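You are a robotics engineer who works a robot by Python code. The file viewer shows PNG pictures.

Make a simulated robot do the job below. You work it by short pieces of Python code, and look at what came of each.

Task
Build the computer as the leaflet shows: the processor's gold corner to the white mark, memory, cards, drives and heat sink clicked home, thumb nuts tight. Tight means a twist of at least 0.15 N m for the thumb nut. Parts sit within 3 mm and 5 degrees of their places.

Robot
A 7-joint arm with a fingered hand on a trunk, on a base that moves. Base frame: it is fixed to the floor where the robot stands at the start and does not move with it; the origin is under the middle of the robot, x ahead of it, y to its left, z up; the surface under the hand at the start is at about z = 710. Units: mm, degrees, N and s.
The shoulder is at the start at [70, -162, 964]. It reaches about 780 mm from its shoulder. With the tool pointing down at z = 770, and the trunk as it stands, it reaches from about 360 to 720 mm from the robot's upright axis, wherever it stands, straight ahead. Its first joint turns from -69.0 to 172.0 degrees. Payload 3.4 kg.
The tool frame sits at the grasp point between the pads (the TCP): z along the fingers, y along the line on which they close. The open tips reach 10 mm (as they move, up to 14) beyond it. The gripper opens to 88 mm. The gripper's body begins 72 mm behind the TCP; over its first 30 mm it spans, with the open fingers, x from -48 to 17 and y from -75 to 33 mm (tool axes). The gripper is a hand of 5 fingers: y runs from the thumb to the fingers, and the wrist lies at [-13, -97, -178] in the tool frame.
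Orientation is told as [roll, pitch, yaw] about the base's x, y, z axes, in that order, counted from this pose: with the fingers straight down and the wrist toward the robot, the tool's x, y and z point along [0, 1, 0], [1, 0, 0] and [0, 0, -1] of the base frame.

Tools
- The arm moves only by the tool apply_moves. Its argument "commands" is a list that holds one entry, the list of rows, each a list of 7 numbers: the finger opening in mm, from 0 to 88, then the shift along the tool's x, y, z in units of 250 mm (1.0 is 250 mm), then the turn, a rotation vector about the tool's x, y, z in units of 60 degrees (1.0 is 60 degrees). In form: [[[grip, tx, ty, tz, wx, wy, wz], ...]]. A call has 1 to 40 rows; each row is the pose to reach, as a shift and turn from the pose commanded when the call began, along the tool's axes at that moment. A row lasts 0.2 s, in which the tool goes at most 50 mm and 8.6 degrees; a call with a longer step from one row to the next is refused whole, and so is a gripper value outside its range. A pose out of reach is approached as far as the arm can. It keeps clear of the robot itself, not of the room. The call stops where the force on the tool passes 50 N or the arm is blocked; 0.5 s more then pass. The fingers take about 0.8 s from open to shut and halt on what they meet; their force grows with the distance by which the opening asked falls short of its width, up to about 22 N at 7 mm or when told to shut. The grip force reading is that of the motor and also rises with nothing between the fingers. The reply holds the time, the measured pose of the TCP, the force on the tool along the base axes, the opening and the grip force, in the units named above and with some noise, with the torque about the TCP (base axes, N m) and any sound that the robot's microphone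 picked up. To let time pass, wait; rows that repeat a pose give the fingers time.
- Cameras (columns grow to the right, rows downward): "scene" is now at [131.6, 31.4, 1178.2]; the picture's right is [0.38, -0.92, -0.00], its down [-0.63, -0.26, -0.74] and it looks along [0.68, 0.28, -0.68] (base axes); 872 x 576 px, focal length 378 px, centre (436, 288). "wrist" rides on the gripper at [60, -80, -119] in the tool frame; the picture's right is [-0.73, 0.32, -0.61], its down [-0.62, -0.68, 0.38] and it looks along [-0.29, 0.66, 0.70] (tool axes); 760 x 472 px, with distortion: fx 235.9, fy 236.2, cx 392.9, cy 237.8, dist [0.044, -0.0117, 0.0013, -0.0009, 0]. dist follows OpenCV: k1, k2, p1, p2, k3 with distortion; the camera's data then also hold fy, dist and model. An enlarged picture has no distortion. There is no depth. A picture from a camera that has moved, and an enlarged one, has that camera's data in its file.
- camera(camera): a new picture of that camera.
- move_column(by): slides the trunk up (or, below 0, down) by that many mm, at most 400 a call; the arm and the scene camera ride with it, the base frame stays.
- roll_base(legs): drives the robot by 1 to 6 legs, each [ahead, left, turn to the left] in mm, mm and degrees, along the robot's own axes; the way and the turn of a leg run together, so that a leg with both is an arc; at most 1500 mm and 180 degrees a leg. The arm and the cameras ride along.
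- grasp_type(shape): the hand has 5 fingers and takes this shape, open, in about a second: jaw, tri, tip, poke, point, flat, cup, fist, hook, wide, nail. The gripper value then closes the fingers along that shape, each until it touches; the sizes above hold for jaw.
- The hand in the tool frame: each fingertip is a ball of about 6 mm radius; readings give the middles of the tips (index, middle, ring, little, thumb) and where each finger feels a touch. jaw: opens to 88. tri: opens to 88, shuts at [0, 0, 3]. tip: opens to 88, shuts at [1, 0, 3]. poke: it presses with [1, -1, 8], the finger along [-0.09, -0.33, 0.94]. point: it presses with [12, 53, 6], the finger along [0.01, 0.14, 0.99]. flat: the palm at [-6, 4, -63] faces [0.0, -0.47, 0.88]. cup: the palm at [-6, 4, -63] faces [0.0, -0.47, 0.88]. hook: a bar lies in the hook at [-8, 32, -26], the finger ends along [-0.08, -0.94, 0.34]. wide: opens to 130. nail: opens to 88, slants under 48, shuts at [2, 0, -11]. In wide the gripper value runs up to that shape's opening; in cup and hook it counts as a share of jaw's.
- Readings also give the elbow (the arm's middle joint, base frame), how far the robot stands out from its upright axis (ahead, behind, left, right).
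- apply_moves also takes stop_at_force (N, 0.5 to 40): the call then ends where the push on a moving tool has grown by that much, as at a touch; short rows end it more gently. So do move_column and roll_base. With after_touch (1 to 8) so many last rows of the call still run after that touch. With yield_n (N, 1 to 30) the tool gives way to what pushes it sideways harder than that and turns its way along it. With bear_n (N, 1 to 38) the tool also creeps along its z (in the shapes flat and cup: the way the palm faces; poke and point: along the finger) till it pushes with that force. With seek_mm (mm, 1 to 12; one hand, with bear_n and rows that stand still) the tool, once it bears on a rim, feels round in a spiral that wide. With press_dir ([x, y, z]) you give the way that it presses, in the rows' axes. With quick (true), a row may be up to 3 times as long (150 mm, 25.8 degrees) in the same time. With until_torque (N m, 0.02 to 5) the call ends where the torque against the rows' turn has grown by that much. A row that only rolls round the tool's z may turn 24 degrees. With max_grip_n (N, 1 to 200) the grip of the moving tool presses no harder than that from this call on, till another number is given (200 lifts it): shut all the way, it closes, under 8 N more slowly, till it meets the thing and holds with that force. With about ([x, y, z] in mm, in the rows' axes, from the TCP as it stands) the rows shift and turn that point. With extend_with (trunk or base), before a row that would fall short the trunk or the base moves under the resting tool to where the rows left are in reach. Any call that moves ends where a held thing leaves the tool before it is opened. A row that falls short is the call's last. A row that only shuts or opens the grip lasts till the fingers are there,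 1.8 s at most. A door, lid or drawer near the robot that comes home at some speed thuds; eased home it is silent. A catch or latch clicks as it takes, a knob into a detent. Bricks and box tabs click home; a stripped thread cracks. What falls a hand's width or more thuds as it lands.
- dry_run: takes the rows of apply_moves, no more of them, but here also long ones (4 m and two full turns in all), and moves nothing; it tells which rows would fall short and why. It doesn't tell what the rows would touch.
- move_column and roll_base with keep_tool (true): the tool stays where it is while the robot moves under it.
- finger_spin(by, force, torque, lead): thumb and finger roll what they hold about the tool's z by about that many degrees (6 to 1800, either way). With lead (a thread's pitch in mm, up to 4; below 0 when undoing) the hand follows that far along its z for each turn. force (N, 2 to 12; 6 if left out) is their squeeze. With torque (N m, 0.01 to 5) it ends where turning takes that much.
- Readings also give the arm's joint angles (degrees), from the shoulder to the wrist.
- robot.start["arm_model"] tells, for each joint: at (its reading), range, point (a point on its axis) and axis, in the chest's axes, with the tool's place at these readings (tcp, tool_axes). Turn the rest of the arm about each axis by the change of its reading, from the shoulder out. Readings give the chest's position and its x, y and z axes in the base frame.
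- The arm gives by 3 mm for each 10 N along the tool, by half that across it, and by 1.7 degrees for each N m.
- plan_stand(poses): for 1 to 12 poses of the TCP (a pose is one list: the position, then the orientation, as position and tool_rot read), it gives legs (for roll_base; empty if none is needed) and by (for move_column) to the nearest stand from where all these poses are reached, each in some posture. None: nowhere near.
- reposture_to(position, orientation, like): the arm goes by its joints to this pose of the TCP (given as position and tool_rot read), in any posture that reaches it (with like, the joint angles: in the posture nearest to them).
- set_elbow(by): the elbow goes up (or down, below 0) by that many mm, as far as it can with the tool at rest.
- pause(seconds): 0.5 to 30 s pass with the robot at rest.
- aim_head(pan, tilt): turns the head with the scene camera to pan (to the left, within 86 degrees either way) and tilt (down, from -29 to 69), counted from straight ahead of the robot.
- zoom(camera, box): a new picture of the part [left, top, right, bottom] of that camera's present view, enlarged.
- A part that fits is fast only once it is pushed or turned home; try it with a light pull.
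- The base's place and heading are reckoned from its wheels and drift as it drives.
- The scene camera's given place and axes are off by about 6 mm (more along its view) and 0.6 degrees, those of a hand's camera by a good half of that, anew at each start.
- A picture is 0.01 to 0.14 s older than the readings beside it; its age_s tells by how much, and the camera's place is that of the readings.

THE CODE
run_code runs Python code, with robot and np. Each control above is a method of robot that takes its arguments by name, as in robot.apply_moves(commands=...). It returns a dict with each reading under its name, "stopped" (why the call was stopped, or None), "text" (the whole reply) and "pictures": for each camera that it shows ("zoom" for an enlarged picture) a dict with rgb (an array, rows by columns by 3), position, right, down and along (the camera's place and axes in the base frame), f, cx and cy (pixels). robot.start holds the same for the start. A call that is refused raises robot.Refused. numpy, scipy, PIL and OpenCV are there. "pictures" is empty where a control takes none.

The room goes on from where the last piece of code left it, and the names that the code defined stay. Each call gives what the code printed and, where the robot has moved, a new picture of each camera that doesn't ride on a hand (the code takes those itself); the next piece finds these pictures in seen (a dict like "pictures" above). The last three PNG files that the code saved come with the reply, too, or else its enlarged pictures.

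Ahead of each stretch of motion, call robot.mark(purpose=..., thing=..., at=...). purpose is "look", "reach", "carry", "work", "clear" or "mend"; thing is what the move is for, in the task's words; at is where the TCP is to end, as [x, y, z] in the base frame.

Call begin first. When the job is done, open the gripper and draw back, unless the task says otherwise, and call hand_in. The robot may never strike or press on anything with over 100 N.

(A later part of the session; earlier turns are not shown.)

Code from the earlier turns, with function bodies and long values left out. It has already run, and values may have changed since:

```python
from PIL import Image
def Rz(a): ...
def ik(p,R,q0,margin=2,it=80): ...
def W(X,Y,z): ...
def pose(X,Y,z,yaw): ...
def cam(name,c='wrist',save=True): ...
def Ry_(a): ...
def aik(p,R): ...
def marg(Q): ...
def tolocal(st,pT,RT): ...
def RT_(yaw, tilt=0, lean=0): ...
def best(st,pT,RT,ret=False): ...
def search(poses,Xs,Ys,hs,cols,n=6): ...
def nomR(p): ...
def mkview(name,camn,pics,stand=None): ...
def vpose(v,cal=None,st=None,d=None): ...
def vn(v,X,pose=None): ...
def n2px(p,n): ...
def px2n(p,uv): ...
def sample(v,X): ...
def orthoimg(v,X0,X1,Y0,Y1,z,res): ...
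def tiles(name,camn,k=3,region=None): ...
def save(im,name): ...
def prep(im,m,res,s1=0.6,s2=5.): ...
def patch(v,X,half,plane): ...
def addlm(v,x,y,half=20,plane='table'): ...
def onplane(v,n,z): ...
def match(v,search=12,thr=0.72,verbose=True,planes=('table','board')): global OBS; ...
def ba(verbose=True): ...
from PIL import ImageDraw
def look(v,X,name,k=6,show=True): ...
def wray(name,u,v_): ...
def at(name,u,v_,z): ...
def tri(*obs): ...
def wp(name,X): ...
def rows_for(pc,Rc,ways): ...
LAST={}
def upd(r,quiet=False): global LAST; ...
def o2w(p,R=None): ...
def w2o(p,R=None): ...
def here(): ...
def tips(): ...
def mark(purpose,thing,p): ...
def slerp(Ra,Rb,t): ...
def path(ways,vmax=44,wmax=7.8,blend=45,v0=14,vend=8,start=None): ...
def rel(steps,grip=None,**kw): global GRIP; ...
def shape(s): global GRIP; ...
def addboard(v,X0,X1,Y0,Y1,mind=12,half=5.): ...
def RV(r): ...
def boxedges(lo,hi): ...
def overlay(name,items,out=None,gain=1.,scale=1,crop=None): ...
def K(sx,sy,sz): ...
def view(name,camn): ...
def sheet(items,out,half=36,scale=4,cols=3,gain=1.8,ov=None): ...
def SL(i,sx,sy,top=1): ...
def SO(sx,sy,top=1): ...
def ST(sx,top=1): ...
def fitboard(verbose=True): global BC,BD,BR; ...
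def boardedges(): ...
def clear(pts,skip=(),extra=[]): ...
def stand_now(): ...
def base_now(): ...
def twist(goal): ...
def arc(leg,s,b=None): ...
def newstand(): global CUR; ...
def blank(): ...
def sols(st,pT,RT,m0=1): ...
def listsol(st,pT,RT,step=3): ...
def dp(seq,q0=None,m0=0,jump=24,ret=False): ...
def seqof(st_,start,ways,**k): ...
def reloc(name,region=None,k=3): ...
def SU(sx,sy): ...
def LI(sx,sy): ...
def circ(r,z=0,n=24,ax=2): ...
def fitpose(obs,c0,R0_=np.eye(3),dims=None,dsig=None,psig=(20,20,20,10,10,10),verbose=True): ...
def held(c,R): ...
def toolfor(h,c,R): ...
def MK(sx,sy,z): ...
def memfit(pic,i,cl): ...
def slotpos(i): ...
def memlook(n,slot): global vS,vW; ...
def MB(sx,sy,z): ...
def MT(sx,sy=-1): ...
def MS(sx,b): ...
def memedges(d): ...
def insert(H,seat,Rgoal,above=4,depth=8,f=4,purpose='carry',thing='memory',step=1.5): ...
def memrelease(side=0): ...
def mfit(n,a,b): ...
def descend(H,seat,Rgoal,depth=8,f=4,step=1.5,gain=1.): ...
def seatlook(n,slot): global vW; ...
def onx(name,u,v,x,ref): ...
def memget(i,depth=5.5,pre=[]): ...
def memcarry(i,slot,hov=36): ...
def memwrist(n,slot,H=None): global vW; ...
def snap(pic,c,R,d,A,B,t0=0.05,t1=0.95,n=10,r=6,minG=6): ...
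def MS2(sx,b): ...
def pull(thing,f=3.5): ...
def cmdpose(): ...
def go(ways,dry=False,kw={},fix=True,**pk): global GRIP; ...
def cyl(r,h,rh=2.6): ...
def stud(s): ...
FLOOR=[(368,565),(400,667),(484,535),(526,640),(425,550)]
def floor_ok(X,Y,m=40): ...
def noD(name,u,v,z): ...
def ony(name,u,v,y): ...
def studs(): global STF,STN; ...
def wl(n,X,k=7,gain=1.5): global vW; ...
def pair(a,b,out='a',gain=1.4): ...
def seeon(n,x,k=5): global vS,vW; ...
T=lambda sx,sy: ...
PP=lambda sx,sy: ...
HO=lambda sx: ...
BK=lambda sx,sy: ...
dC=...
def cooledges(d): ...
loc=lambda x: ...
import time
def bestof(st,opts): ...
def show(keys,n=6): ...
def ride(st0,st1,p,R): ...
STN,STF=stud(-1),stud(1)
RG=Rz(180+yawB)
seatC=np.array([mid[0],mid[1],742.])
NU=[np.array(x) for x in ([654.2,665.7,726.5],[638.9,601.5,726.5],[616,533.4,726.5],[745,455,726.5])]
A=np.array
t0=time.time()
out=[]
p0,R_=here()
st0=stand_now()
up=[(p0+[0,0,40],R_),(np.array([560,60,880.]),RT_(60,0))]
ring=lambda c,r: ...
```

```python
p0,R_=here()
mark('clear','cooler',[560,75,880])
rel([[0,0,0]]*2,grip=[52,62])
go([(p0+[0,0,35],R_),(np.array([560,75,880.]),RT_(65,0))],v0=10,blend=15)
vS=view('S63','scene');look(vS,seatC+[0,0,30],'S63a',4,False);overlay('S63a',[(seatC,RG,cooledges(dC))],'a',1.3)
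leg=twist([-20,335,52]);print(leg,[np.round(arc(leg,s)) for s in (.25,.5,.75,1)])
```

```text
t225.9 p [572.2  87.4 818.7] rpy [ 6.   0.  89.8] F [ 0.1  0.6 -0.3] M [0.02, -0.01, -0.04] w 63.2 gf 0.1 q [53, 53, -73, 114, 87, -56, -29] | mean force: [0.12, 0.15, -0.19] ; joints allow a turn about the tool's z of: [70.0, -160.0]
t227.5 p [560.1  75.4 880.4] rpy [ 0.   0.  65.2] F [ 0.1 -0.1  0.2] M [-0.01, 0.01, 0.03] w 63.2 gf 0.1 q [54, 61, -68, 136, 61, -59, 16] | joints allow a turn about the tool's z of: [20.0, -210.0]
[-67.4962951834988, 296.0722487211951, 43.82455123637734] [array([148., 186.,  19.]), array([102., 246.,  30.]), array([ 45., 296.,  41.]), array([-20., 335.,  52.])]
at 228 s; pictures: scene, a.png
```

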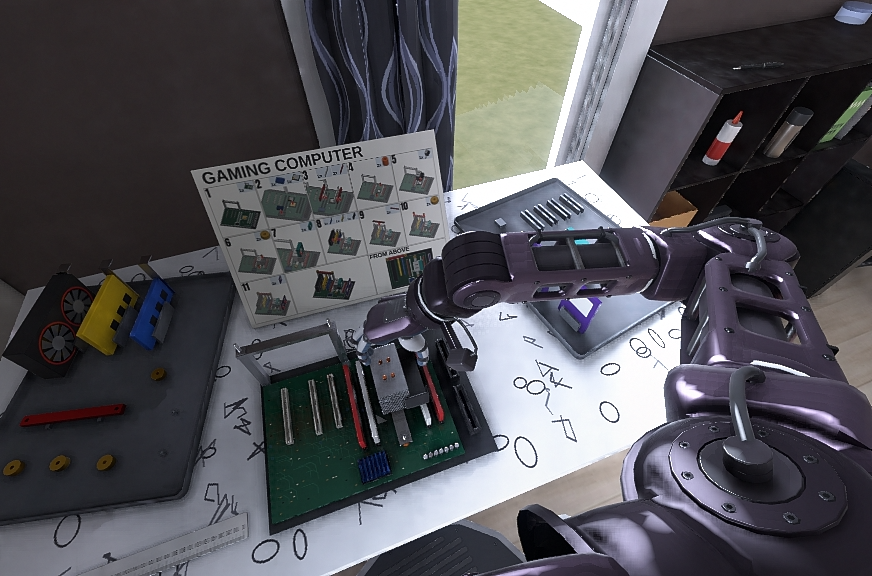

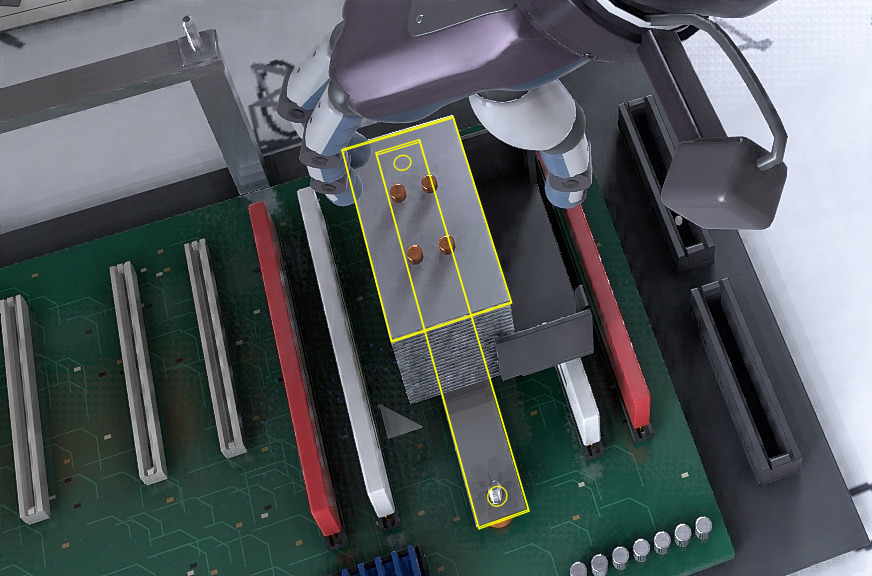

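```python
st1=(-20,335,52,177);a=ride(stand_now(),st1,*here());mark('reach','thumb nut',a[0])
r=robot.roll_base(legs=[leg]);newstand();upd(r)
r=upd(robot.aim_head(pan=-52,tilt=48))
vS=reloc('S64',(0,150,872,576))
```

```text
t230.0 p [279.7 572.1 880.1] rpy [ -0.2  -0.1 109.9] F [ 0.6 -1.3 -0.2] M [-0.03, 0.04, -0.04] w 63.2 gf 0.1 q [53, 62, -68, 136, 61, -58, 16] | 
t231.3 p [278.6 572.5 879.8] rpy [ -0.2  -0.2 109.9] F [-0.4 -0.1  0.2] M [0.02, -0.03, 0.02] w 63.2 gf 0.1 q [53, 61, -68, 136, 61, -59, 16] | 
S64 matched 24 ('median', array([3. , 6.5]), 'sd', array([3.1, 1.7]))
S64 matched 44 ('median', array([ 0., -0.]), 'sd', array([0.1, 0.1]))
scene [-1.33, -3.58, -1.88, 0.08, -0.21, 0.09] sd [0.21, 0.27, 0.42, 0.03, 0.03, 0.03]
wrist [2.43, -1.14, -5.87, -0.08, -0.02, -0.13] sd [0.26, 0.21, 0.31, 0.03, 0.02, 0.03]
{'table': (np.float64(709.75), [0.41]), 'board': (np.float64(725.71), [0.41])} {5: [15.21, -2.62, -19.32], 6: [13.29, -4.37, -19.87]}
  S58 89 med 0.1 d [0.1, -0.02, 0.03, 0.01, 0.03, 0.04]
  S61 71 med 0.1 d [0.09, 0.07, -0.0, 0.01, 0.05, 0.04]
  W61 33 med 0.3 d [0.2, -0.14, 0.01, -0.04, -0.06, -0.09]
  S64 44 med 0.2 d [-0.0, -0.05, -0.06, 0.01, -0.01, 0.0]
base [-18.6 338.2  52. ] tool [282.2 568.2 879.8] [ -0.2  -0.2 109.3]
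at 231 s; pictures: scene, 909_zoom.png, 910_zoom.png, 911_zoom.png
```

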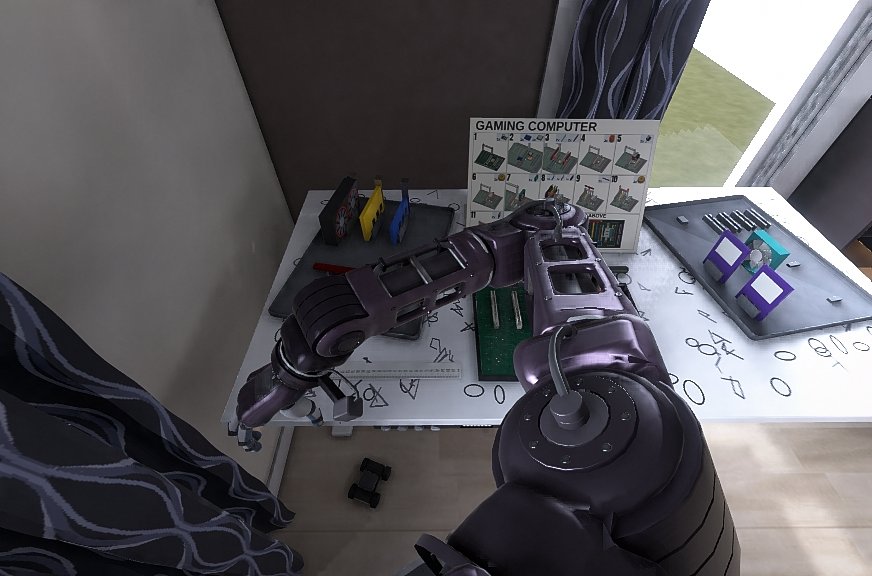

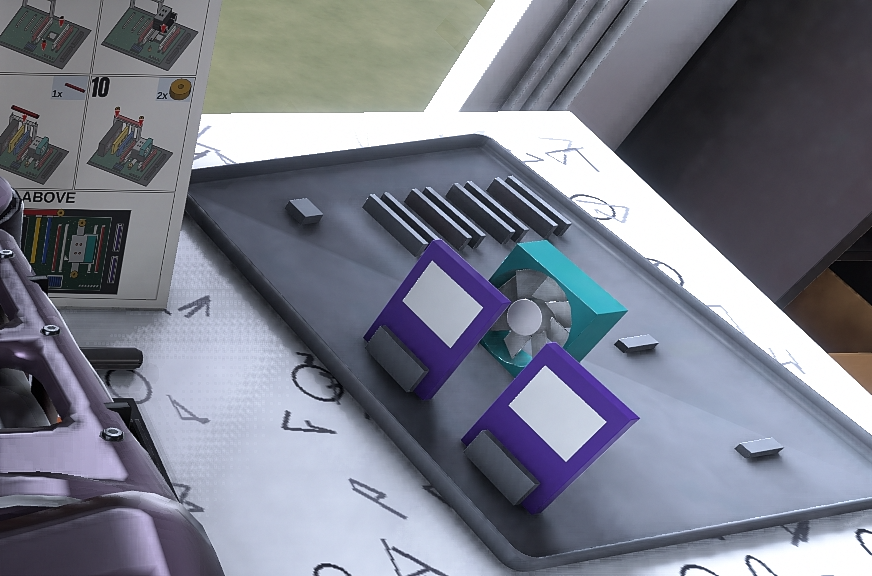

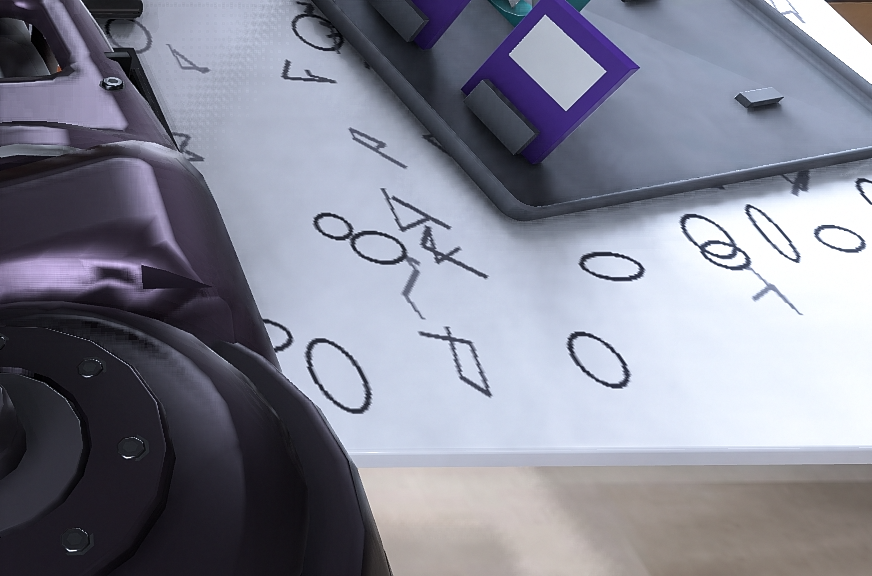

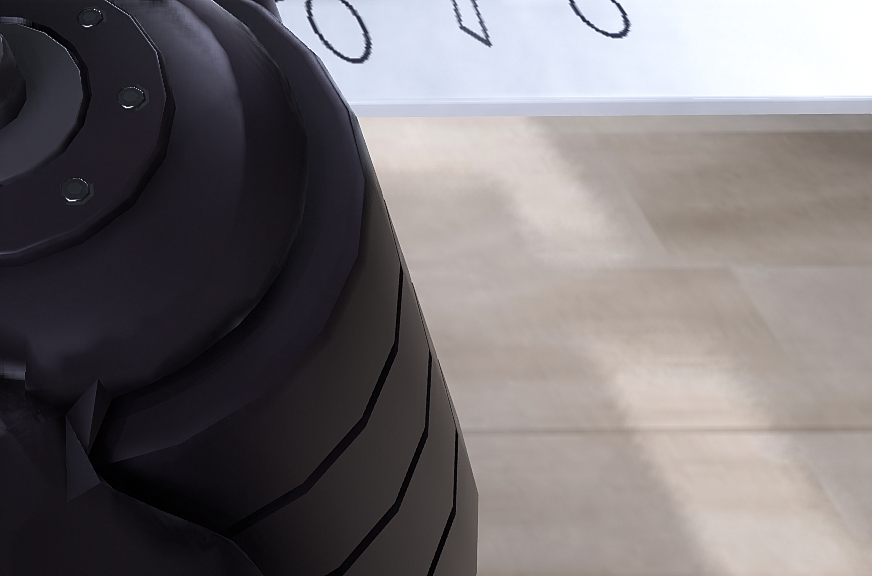

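```python
n=NU[2];Rn=RT_(25);mark('reach','thumb nut',n)
shape('tip')
r=go([(n+[-40,0,75],RT_(35),50),(n+[0,0,45],Rn,42),(n+[0,0,18],Rn,40)],blend=30,kw=dict(max_grip_n=5));print(r['fingertips'])
seeon(65,n,6)
NUT=lambda:circ(11,0,12)+circ(11,-9,12)+circ(3,0)
overlay('W65a',[(n,np.eye(3),NUT())],'a',1.4)
vS=view('S65','scene');look(vS,n,'S65a',9,False);overlay('S65a',[(n,np.eye(3),NUT())],'b',1.4)
```

```text
t232.2 p [282.2 568.2 879.8] rpy [ -0.2  -0.2 109.3] F [-0.5 -0.1  0.2] M [-0.03, 0.02, -0.01] w 75.6 gf 0.0 q [53, 61, -68, 136, 61, -59, 16] | 
[[0.5, 48.8, 2.1], [-6.6, -2.5, -37.6], [-21.4, -6.4, -46.4], [-31.1, -6.3, -52.1], [0.1, -49.2, 0.9]]
t236.2 p [616.  532.7 744.7] rpy [-0.  -0.2 25. ] F [ 0.7 -0.9 -1.3] M [-0.01, 0.01, 0.03] w 39.2 gf 0.1 q [42, 56, -60, 78, 33, -51, 62] | joints allow a turn about the tool's z of: [40.0, -30.0]
[[0.0, 26.3, 2.5], [-8.1, -3.0, -39.6], [-21.4, -6.4, -46.4], [-31.1, -6.3, -52.1], [0.3, -26.1, 2.8]]
W65 matched 2 ('median', array([-0.7,  0.3]), 'sd', array([0.1, 0.3]))
d [-0.1 -0.   0.3 -0.   0.  -0. ]
at 236 s; pictures: scene, a.png, b.png
```

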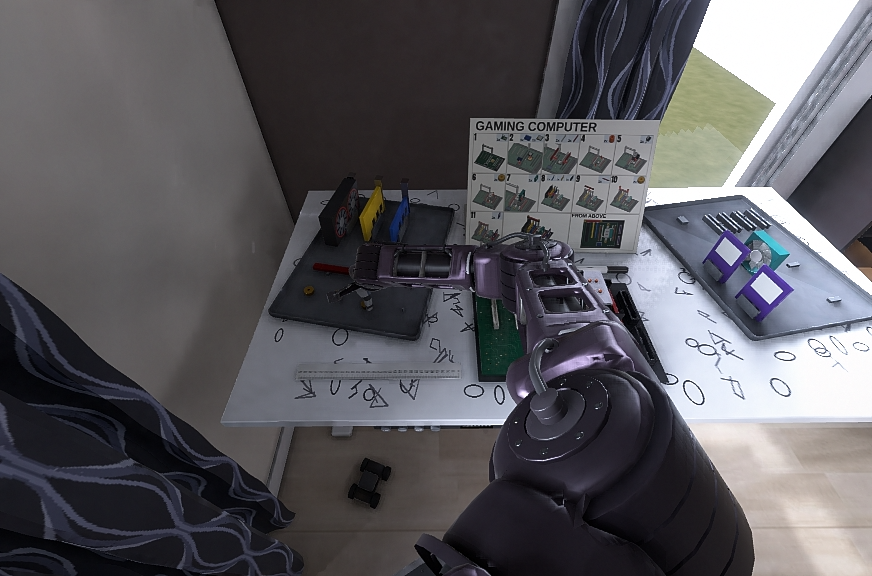

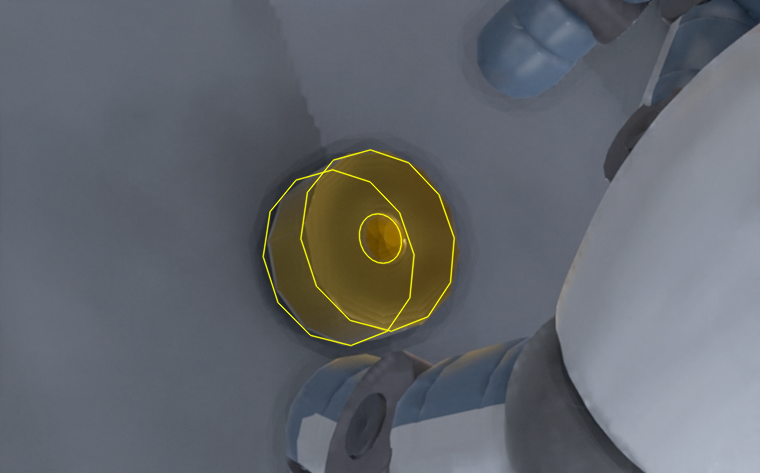

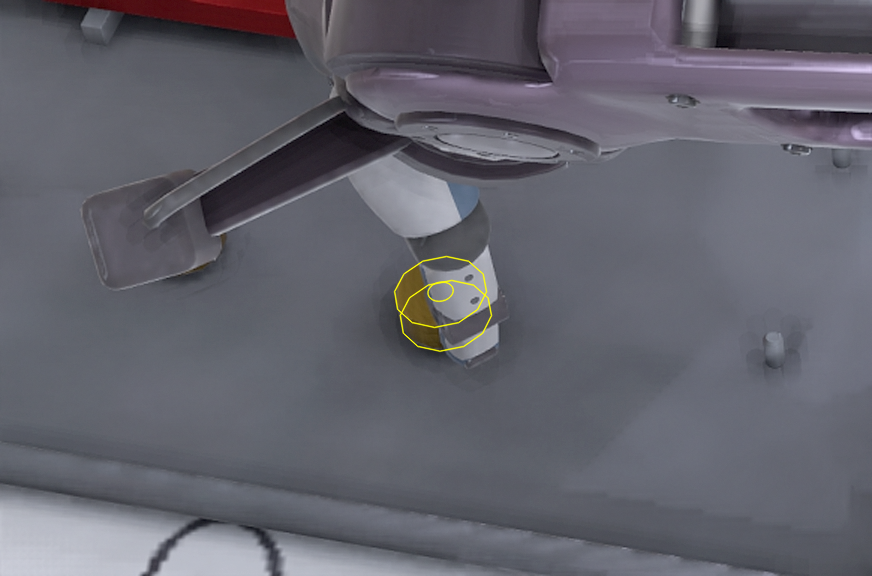

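```python
mark('reach','thumb nut',n)
go([(n+[0,0,-.5],Rn,34)],vend=5,v0=8)
r=rel([[0,0,0]],grip=0,max_grip_n=5);print(r['fingertips'],tips()[[0,4]]-n)
vW=view('W66','wrist');look(vW,n,'W66a',6,False);overlay('W66a',[(n,np.eye(3),NUT())],'a',1.4)
```

```text
t237.0 p [616.9 532.2 727.7] rpy [-0.  -0.2 25. ] F [-0.5 -1.  -0.6] M [-0.03, -0.02, 0.03] w 34.7 gf 0.2 q [40, 54, -60, 76, 32, -49, 63] | joints allow a turn about the tool's z of: [80.0, -30.0]
t238.5 p [616.8 532.3 727.8] rpy [ 0.  -0.2 25.1] F [ 0.9  0.2 -0.3] M [0.04, -0.0, 0.0] w 19.8 gf 4.6 q [40, 54, -60, 76, 32, -49, 63] | mean force: [0.09, 0.16, 0.02] ; touch: [[0.1, 10.5, 2.6], -, -, -, [1.6, -11.0, 2.1]] ; joints allow a turn about the tool's z of: [80.0, -30.0]
[[1.2, 15.1, 2.8], [-6.9, -3.1, -43.7], [-21.4, -6.1, -49.7], [-30.5, -7.8, -55.3], [0.5, -15.1, 1.9]] [[ 14.    6.4  -1.4]
 [-13.   -7.   -0.7]]
at 238 s; pictures: scene, a.png
```

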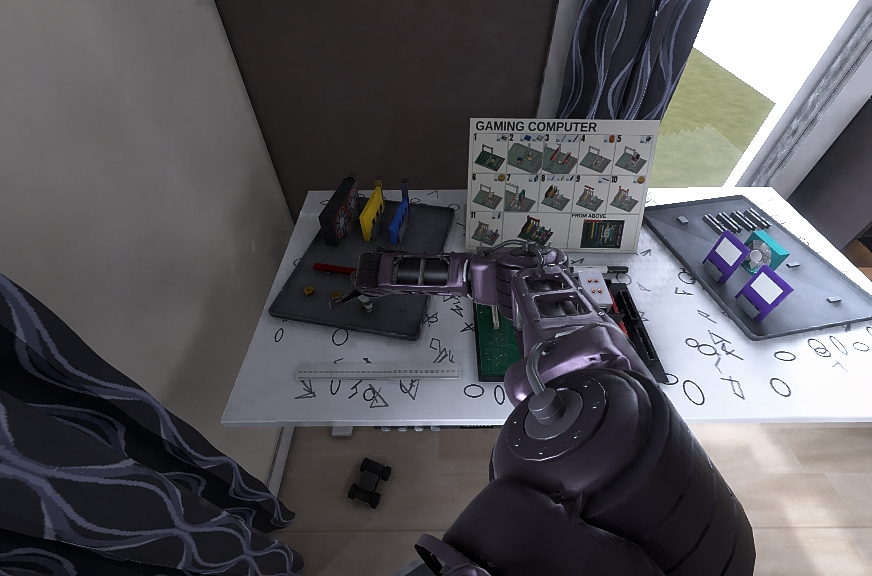

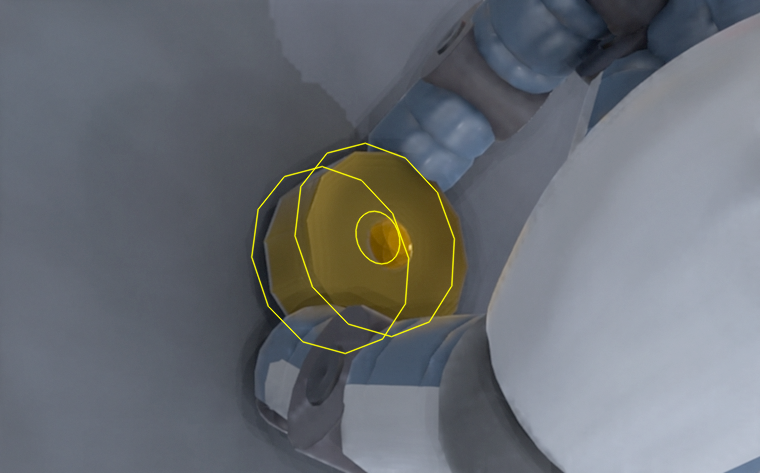

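```python
p0,R_=here();Rq=RT_(-65);hov=STN+[0,0,9+1+6]
ways=[(p0+[0,0,55],R_),(A([560,300,792.]),RT_(0)),(A([500,150,792.]),RT_(-45)),(hov+[0,0,18],Rq),(hov,Rq)]
pp=path(ways,blend=35,v0=8,vend=4);print(clear(pp),clear([(STN+[0,0,-4],RT_(y)) for y in (-65,)]),dp(seqof(stand_now(),here(),ways),A(LAST['joint angles'])))
mark('carry','thumb nut',STN+[0,0,8])
r=go(ways,blend=35,v0=8,vend=4);print(r['fingertips'])
vW=tiles('W67','wrist',3,(0,0,500,472));match(vW,search=4);_=ba(False);print(np.round(vW['d'],2));look(vW,STN+[0,0,5],'W67a',7,False)
p,R=here();n1=p+R@[0,0,1.]
overlay('W67a',[(n1,np.eye(3),NUT()),(STN,np.eye(3),circ(1.5))],'a',1.4)
vS=view('S67','scene');look(vS,STN,'S67a',9,False);overlay('S67a',[],'b',1.4)
```

```text
{'cooler': (4, 9), 's1': (32, 11), 's2': (25, 12), 'holder': (10, 9), 's3': (21, 11), 's4': (38, 11)} {'cooler': (10, 8), 's3': (13, 11), 'holder': (6, 8), 's1': (32, 7), 's2': (18, 12), 's4': (26, 10)} 18.276564614138984
t242.9 p [494.   87.5 770.9] rpy [ -0.3   0.1 -64.8] F [-0.  -0.4 -0.2] M [-0.01, 0.0, -0.01] w 20.4 gf 5.0 q [17, 106, -85, 112, 43, -55, 160] | touch: [[0.1, 10.7, 3.7], -, -, -, [2.7, -9.9, 0.8]] ; joints allow a turn about the tool's z of: [70.0, -80.0]
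[[1.2, 15.1, 2.8], [-7.3, -2.4, -48.4], [-21.2, -4.5, -53.7], [-31.0, -4.7, -58.2], [1.0, -14.5, 1.4]]
W67 matched 22 ('median', array([-0.9, -0.7]), 'sd', array([0.3, 0.8]))
[-0.6  0.1  0.4 -0.1 -0.1  0. ]
at 243 s; pictures: scene, a.png, b.png
```

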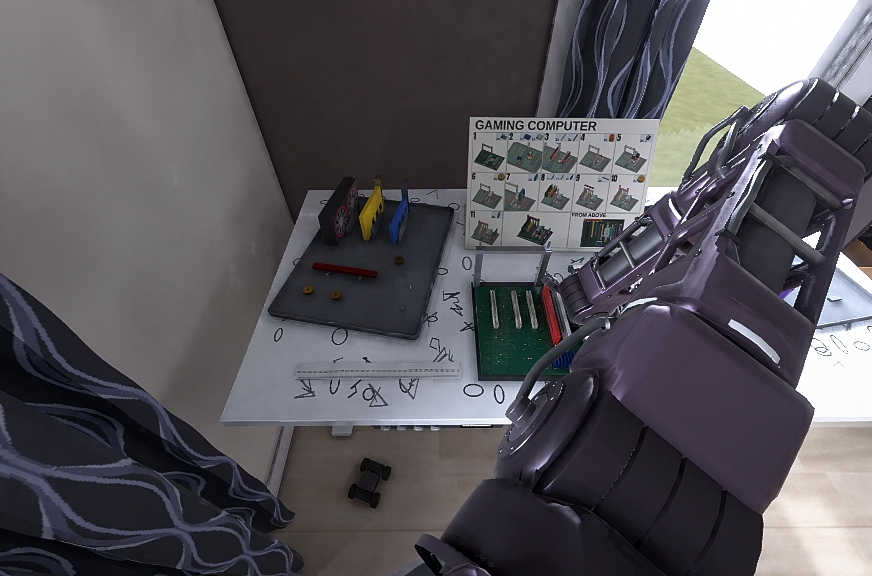

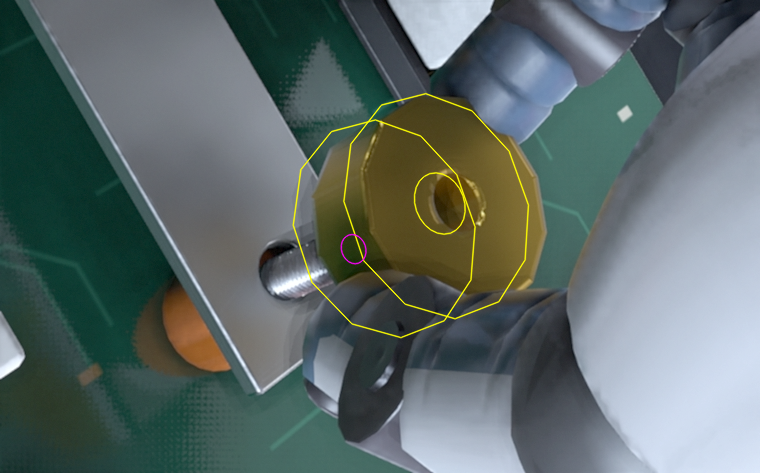

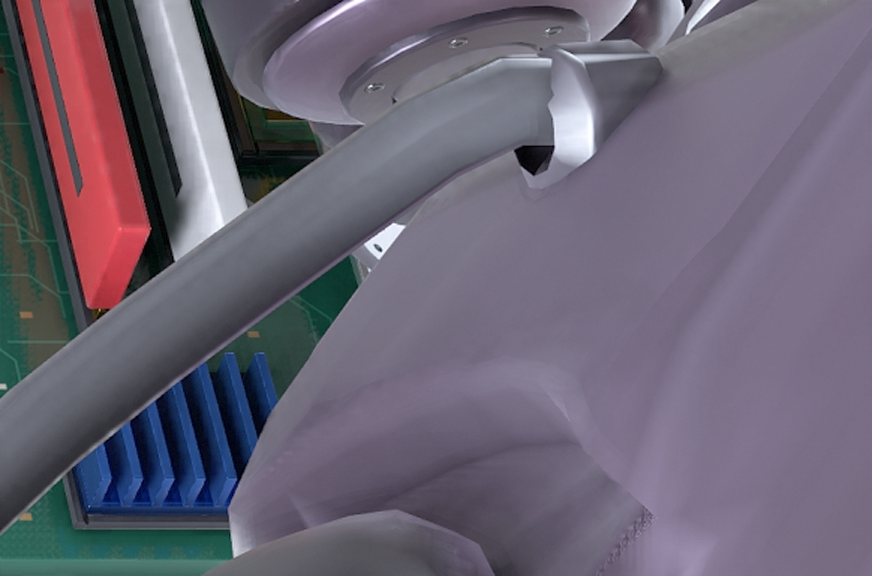

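```python
def grid(name,crop,out,scale=3,gain=1.6,step=20,items=[]):
    overlay(name,items,out,gain,scale,crop);im=Image.open(out+'.png').convert('RGB');d=ImageDraw.Draw(im)
    for u in range((crop[0]//step+1)*step,crop[2],step): d.line([((u-crop[0])*scale,0),((u-crop[0])*scale,6)],fill='red');d.text(((u-crop[0])*scale-8,7),str(u),fill='yellow')
    for w in range((crop[1]//step+1)*step,crop[3],step): d.line([(0,(w-crop[1])*scale),(6,(w-crop[1])*scale)],fill='red');d.text((8,(w-crop[1])*scale-5),str(w),fill='yellow')
    im.save(out+'.png')
grid('W67a',(240,70,580,330),'a',3,1.9)
grid('W65a',(240,130,480,360),'b',3,2.0)
```

```text
at 243 s; pictures: a.png, b.png
```

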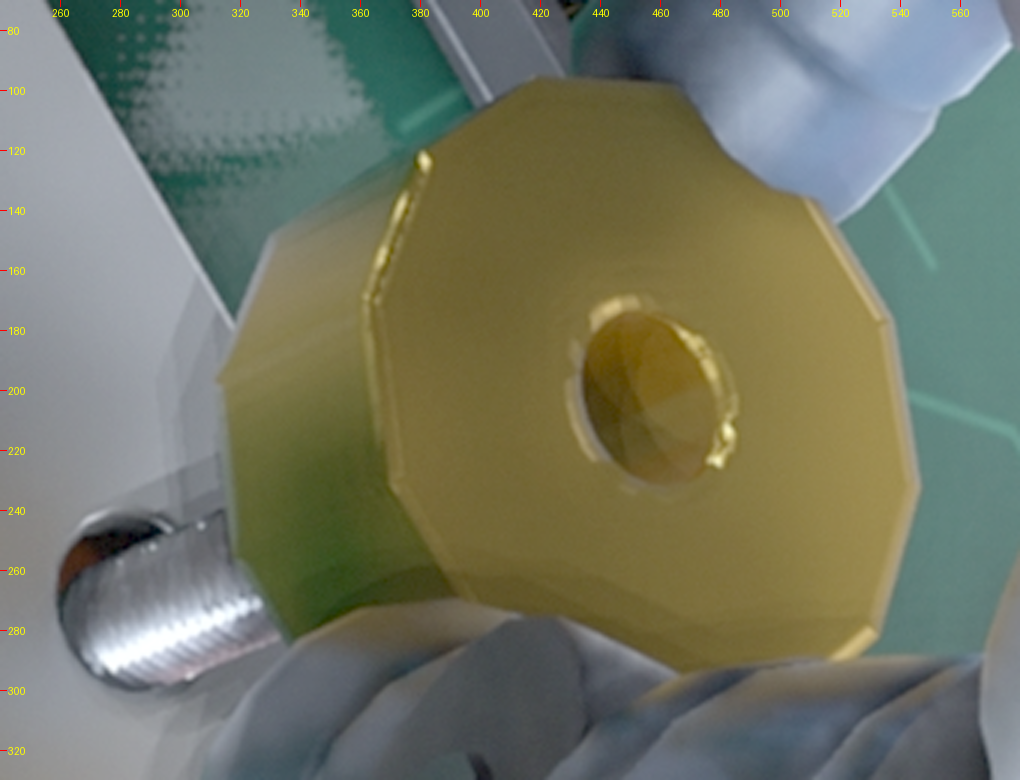

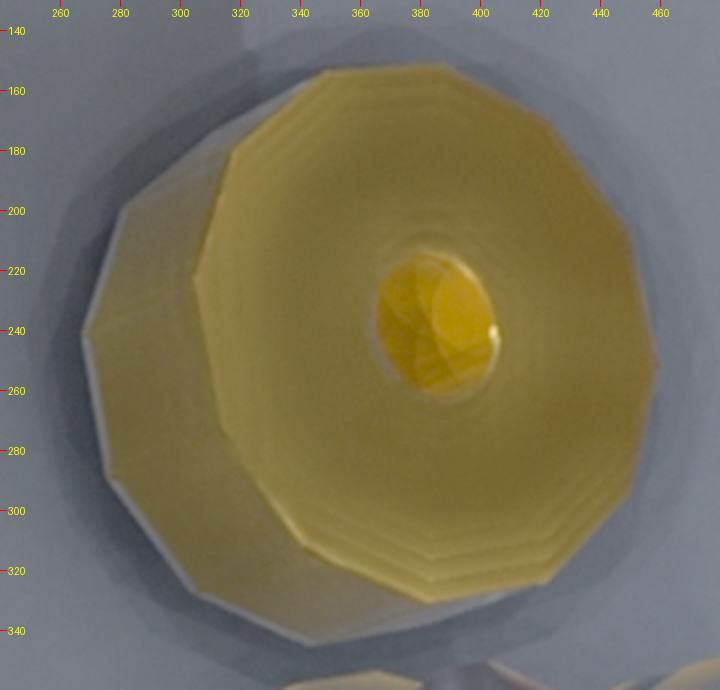

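```python
V=lambda k,b=0:(lambda d:np.array([d[0]*np.cos(np.radians(-30*k)),d[0]*np.sin(np.radians(-30*k)),-d[1]*b]))
def fitnut(pic,top,bot,hole,c0,dims=(11,9),dsig=(.02,.02),psig=(20,20,20,10,10,30),extra=[]):
    k0=min(top);x=at(pic,*top[k0],c0[2])-c0;a=np.degrees(np.arctan2(x[1],x[0]))+30*k0
    obs=[(pic,*uv,V(k)) for k,uv in top.items()]+[(pic,*uv,V(k,1)) for k,uv in bot.items()]+([(pic,*hole,[0,0,0])] if hole else [])+extra
    return fitpose(obs,c0,Rz(a),dims=dims,dsig=dsig,psig=psig)
top=dict(enumerate([(348,153),(388,151),(423,171),(450,208),(459,251),(449,295),(422,324),(383,331),(341,311),(314,273),(304,223),(317,181)]))
bot={11:(280,199),10:(267,242),9:(275,288),8:(304,326),7:(344,345)}
c,Rr,dN=fitnut('W65a',top,bot,(385,238),NU[2],dsig=(1,1),psig=(20,20,.5,5,5,30))
top={0:(418,95),1:(465,98),3:(537,177),4:(547,232),5:(532,282),9:(370,232),10:(362,168),11:(380,121)};bot={11:(330,149),10:(312,196),9:(319,256)}
c,Rr,_=fitnut('W67a',top,bot,(457.5,201.5),n1,dims=dN)
p,R=here();print('in tool',R.T@(c-p),'axis',Rr[:,2]*57.3,'tool axis',R.T@Rr[:,2]*57.3,'bottom-stud',c-Rr[:,2]*dN[1]-STN)
```

```text
c [616.6 533.2 726.5] rot [-0.04, -0.16, 3.41] dims [11.1  8.9] sd [0.36, 0.09, 0.5, 0.68, 0.76, 0.42, 0.08, 0.22] res [0.7 1.  0.5 0.7 0.8 0.5 0.2 0.5 1.  0.8 0.3 0.8 0.6 0.5 0.6 0.7 0.8 0.3]
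c [493.8  86.4 770.6] rot [1.28, 0.91, 9.84] dims [11.1  8.9] sd [0.11, 0.58, 0.75, 0.78, 0.78, 0.51, 0.02, 0.02] res [0.2 0.4 0.3 0.2 0.5 0.9 1.1 0.4 0.3 0.5 0.6 0.4]
in tool [-1.3  0.9  0.3] axis [ 1.  -1.2 57.3] tool axis [  0.1   1.4 -57.3] bottom-stud [-0.3 -1.9  6.9]
at 243 s; pictures: none, as the robot has not moved
```

```python
print(wp('W67a',STN*[1,1,0]+[0,0,742]),wp('W67a',STN*[1,1,0]+[0,0,747]),cmdpose(),here()[0])
HN=held(A([493.75,86.8,771.]),np.eye(3))
mark('carry','thumb nut',STN+[0,0,6])
r=rel([[.3,1.4,-1],[.3,1.4,-3],[.3,1.4,-5]]+[[.3,1.4,-z] for z in np.arange(6,20,1.)],stop_at_force=2.5)
p,R=here();n1=p+R@HN[0];print('nut top',n1,'bottom - stud top',n1-[0,0,8.9]-STN,r['fingertips'])
vW=tiles('W68','wrist',3,(0,0,500,472));match(vW,search=4);_=ba(False);look(vW,STN,'W68a',7,False)
grid('W68a',(220,70,580,350),'a',2.5,1.9,items=[(n1,np.eye(3),circ(3)),(STN,np.eye(3),circ(1.5))])
```

```text
[288.6 277.1] [313.1 266.6] [494.2  88.5 770.7] [494.6  87.7 770.9]
t246.3 p [494.8  90.8 757.4] rpy [ -0.3   0.  -64.8] F [-0.6  0.   1.4] M [0.02, -0.02, 0.01] w 19.3 gf 4.8 q [17, 103, -86, 110, 43, -55, 161] | touch: [[-0.4, 11.3, 2.7], -, -, -, [1.3, -9.5, 1.9]] ; joints allow a turn about the tool's z of: [70.0, -80.0] ; stopped in row 15: the force on the tool changed by as much as was asked; the commanded pose now lies on the row's line, as far along as the tool got
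nut top [493.9  89.9 757.5] bottom - stud top [-0.   1.5 -6.3] [[0.0, 15.3, 2.8], [-7.3, -2.4, -48.4], [-21.2, -4.5, -53.7], [-31.0, -4.7, -58.2], [1.0, -14.5, 1.4]]
W68 matched 19 ('median', array([0.7, 0.4]), 'sd', array([0. , 0.5]))
at 246 s; pictures: scene, a.png
```

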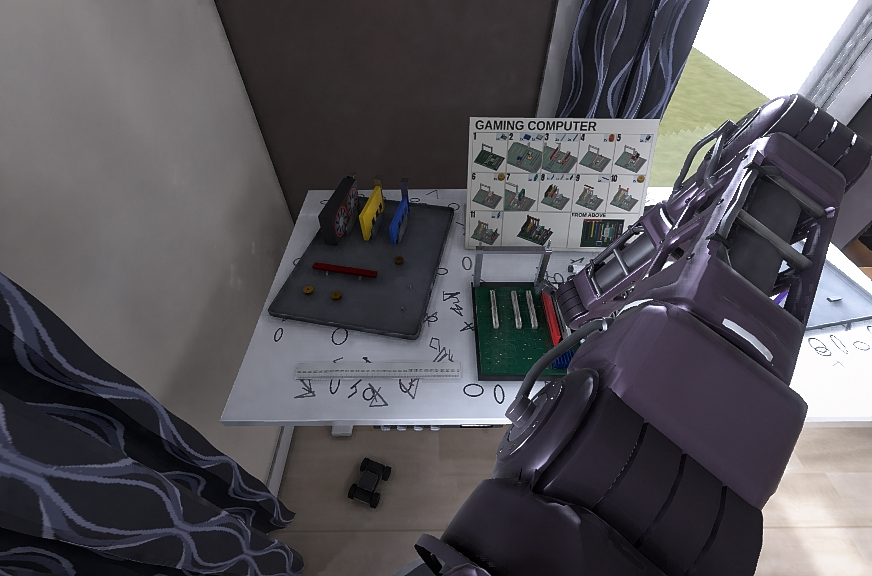

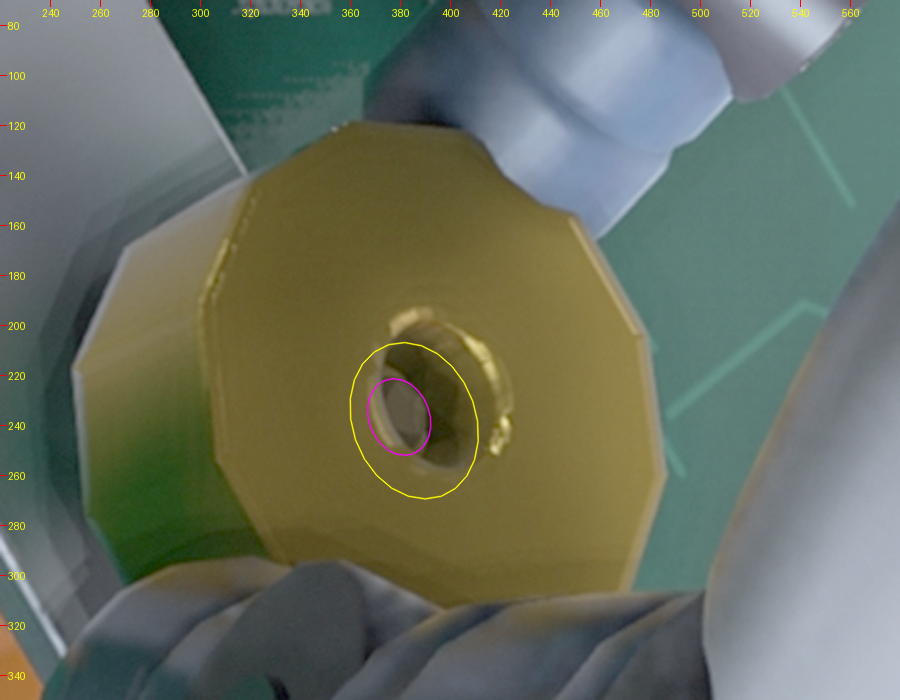

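```python
top={0:(358,118),1:(405,121),3:(477,202),4:(486,259),9:(306,253),10:(300,189),11:(319,141)};bot={11:(270,169),10:(249,215),9:(255,277)}
c,Rr,_=fitnut('W68a',top,bot,(395,226),A([494,88.4,758.]),dims=dN,psig=(.3,.3,20,2,2,30));p,R=here();print(R.T@(c-p))
hz=lambda pic,u,v,S:(lambda C,d:(lambda t:(C+t*d))(((S[:2]-C[:2])@d[:2])/(d[:2]@d[:2])))(*wray(pic,u,v))
print(hz('W68a',395,226,STN))
mark('work','thumb nut',here()[0])
r=upd(robot.finger_spin(by=360,force=6,torque=0.2,lead=1.0));print(r['text'])
vW=tiles('W69','wrist',3,(0,0,500,472));match(vW,search=4);_=ba(False);look(vW,STN,'W69a',7,False)
grid('W69a',(220,70,580,350),'a',2.5,1.9,items=[(STN,np.eye(3),circ(1.5))])
```

```text
c [494.3  88.3 757.7] rot [0.63, 0.63, -2.58] dims [11.1  8.9] sd [0.08, 0.31, 0.4, 0.71, 0.75, 0.47, 0.02, 0.02] res [0.9 0.5 0.4 0.2 0.5 1.  0.4 0.7 1.1 0.9 0.5]
[-1.3  2.2 -0.2]
[494.3  88.3 757.6]
t266.8 p [494.9  89.5 754.5] rpy [ -0.3  -0.  -64.8] F [ 0.1 -0.3  0.8] M [-0.01, 0.03, 0.03] w 24.6 gf 0.0 q [17, 103, -86, 110, 42, -55, 161] | fingers rolled: 363.0 ; strokes: 10
time_s: 266.8
position: [420.6, 251.7, 754.5]
tool_rot: [-0.3, 0.0, -44.9]
wrist_force: [0.2, -0.2, 0.8]
wrist_torque: [-0.02, 0.02, 0.03]
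width: 24.6
finger_force: 0.0
shape: tip
fingertips: [[5.4, 17.5, 3.4], [-7.2, -1.5, -41.3], [-20.8, -5.7, -47.2], [-31.2, -5.6, -54.0], [-5.2, -18.6, 2.8]]
joint angles: [16.8, 102.9, -85.7, 110.2, 42.5, -55.1, 161.4]
elbow: [314.8, 222.2, 1182.5]
trunk travel left (down, up): [-626.0, 314.0]
robot x, y, heading: [-146.4, 311.2, 71.9]
stands out: [261.0, 261.0, 261.0, 600.0]
chest position: [-145.3, 308.8, 1139.8]
chest axes: [[0.3081, 0.9514, 0.0005], [-0.9514, 0.3081, 0.0027], [0.0024, -0.0013, 1.0]]
head pan, tilt: [-51.9, 48.0]
fingers rolled: 363.0
strokes: 10
W69 matched 17 ('median', array([ 0.5, -0.5]), 'sd', array([0.1, 0.1]))
at 267 s; pictures: scene, a.png
```

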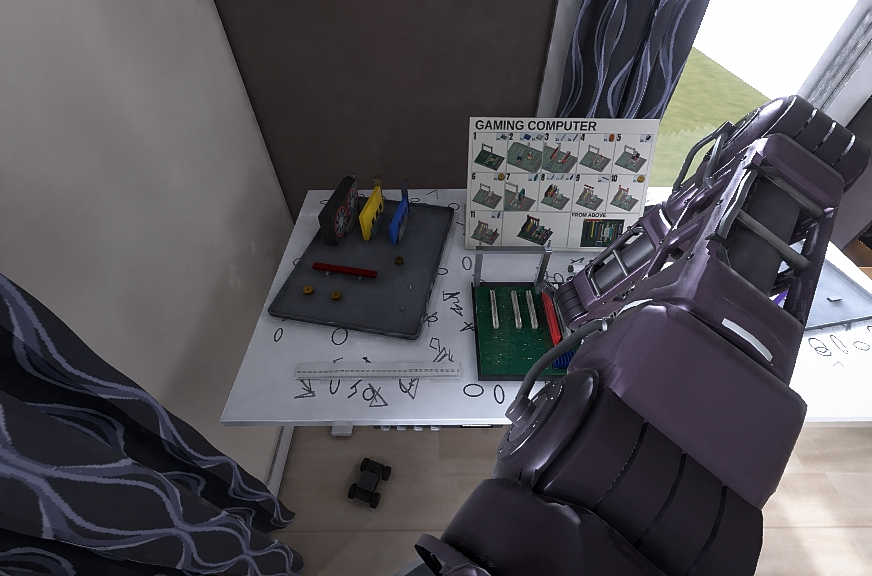

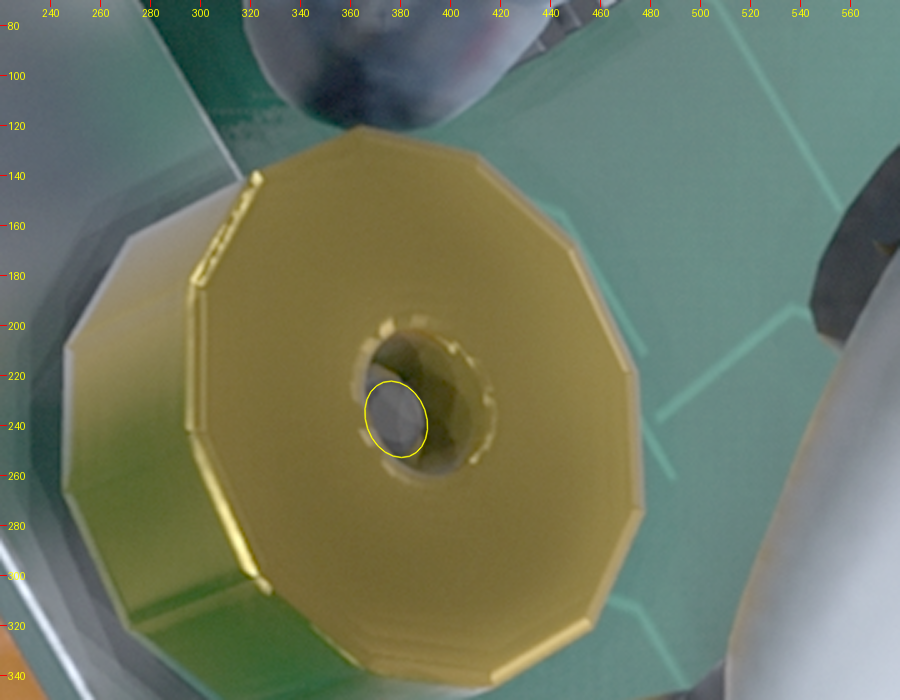

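```python
top=dict(enumerate([(364,120),(412,131),(450,168),(475,219),(478,274),(457,321),(416,345),(366,339),(321,301),(295,242),(296,183),(322,138)]));bot={11:(272,165),10:(246,209),9:(245,267),8:(271,320)}
c,Rr,_=fitnut('W69a',top,bot,(389.5,229),A([494.2,88.3,757.]),dims=dN,psig=(.3,.3,20,2,2,30));p,R=here();print(R.T@(c-p),hz('W69a',389.5,229,STN),cmdpose())
```

```text
c [494.2  88.3 756.7] rot [-0.54, 0.51, -1.02] dims [11.1  8.9] sd [0.06, 0.25, 0.32, 0.56, 0.55, 0.35, 0.02, 0.02] res [0.2 0.8 0.9 0.3 0.6 0.2 0.2 0.6 0.5 0.5 0.1 0.4 0.2 0.5 0.6 1.  0.7]
[-1.2  1.  -2.2] [494.3  88.3 756.9] [494.8  90.1 756.1]
at 267 s; pictures: scene
```

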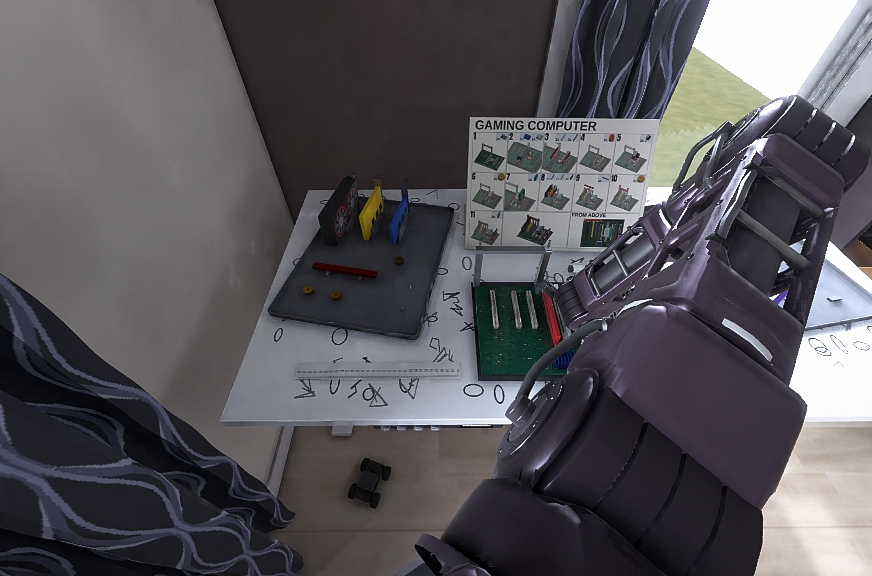

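```python
def nutlook(k,S,z=None):
    global vW
    vW=tiles('W%d'%k,'wrist',3,(0,0,500,472));match(vW,search=4);_=ba(False);look(vW,S,'W%da'%k,7,False)
    grid('W%da'%k,(200,70,580,370),'a',2.3,1.9,items=[(S,np.eye(3),circ(1.5))]+([(A([S[0],S[1],z]),np.eye(3),circ(11.1)+circ(3))] if z else []))
mark('work','thumb nut',STN*[1,1,0]+[0,0,751])
for i in range(2):
    r=upd(robot.finger_spin(by=1800,force=6,torque=0.22,lead=0.6))
    if r['stopped']: break
nutlook(70,STN,750.9)
```

```text
t368.3 p [495.4  83.9 753.5] rpy [ -0.4  -0.4 -47.2] F [-3.9 -1.9 -0.9] M [0.05, -0.1, -0.11] w 37.6 gf 0.1 q [13, 104, -89, 112, 23, -49, 163] | touch: [[8.1, 37.9, -30.8], -, -, -, -] ; fingers rolled: 1067.0 ; strokes: 26 ; stopped: it turns too hard, or the strokes slip, at about 0.18 N m
W70 matched 19 ('median', array([-0.6, -0.3]), 'sd', array([0.1, 0.1]))
at 368 s; pictures: scene, a.png
```

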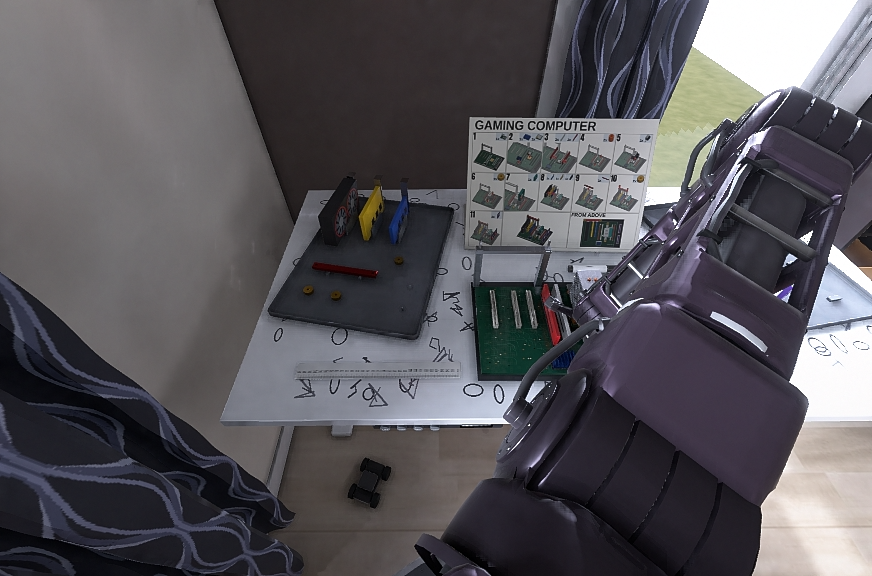

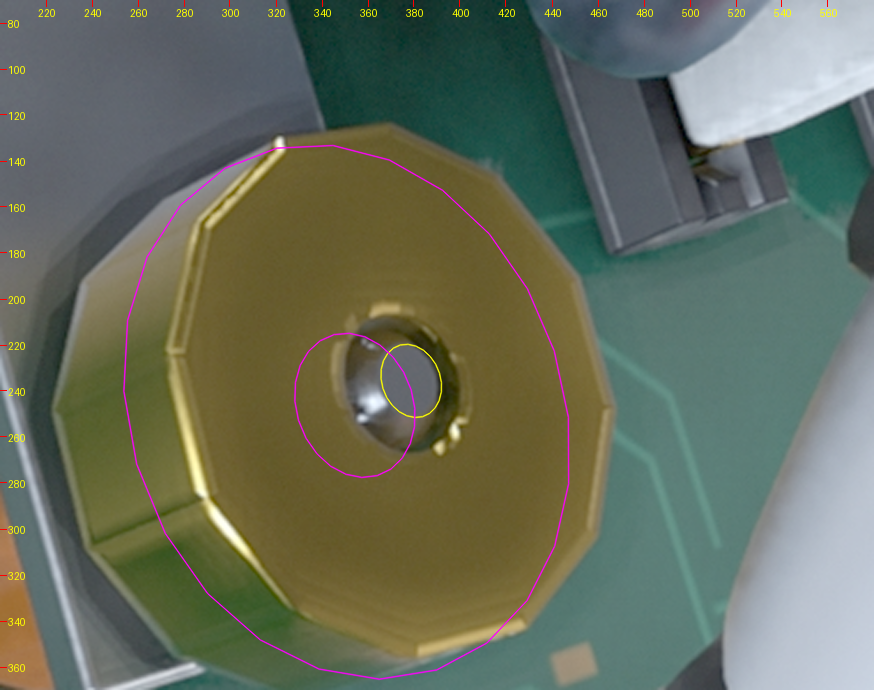

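```python
print(hz('W70a',374.5,235,STN),cmdpose(),LAST['fingertips'])
mark('work','thumb nut',[494.3,88.4,754])
r=go([(A([494.3,88.3,754.]),RT_(-68),34)],wmax=6,vend=5);print(r['fingertips'])
nutlook(71,STN,754)
look(vW,A([520,88,750.]),'W71b',2.5,False);overlay('W71b',[(seatC,RG,cooledges(dC))],'b',1.4)
```

```text
[494.2  88.4 754.3] [496.3  85.6 754.4] [[-0.2, 24.9, 2.3], [-7.1, -2.8, -40.1], [-20.9, -6.3, -45.7], [-30.9, -7.2, -51.9], [1.1, -26.0, 2.9]]
t369.9 p [493.7  88.5 753.2] rpy [ -0.1   0.2 -68.4] F [-0.7 -0.1 -0.1] M [-0.01, -0.03, 0.06] w 32.1 gf 0.0 q [15, 102, -84, 109, 46, -55, 162] | joints allow a turn about the tool's z of: [70.0, -80.0]
[[-0.7, 22.7, 3.8], [-7.1, -2.8, -40.1], [-20.9, -5.3, -47.4], [-30.9, -7.2, -51.9], [0.0, -23.7, 1.9]]
W71 matched 20 ('median', array([-0.6,  0.2]), 'sd', array([0.2, 0.2]))
at 370 s; pictures: scene, a.png, b.png
```

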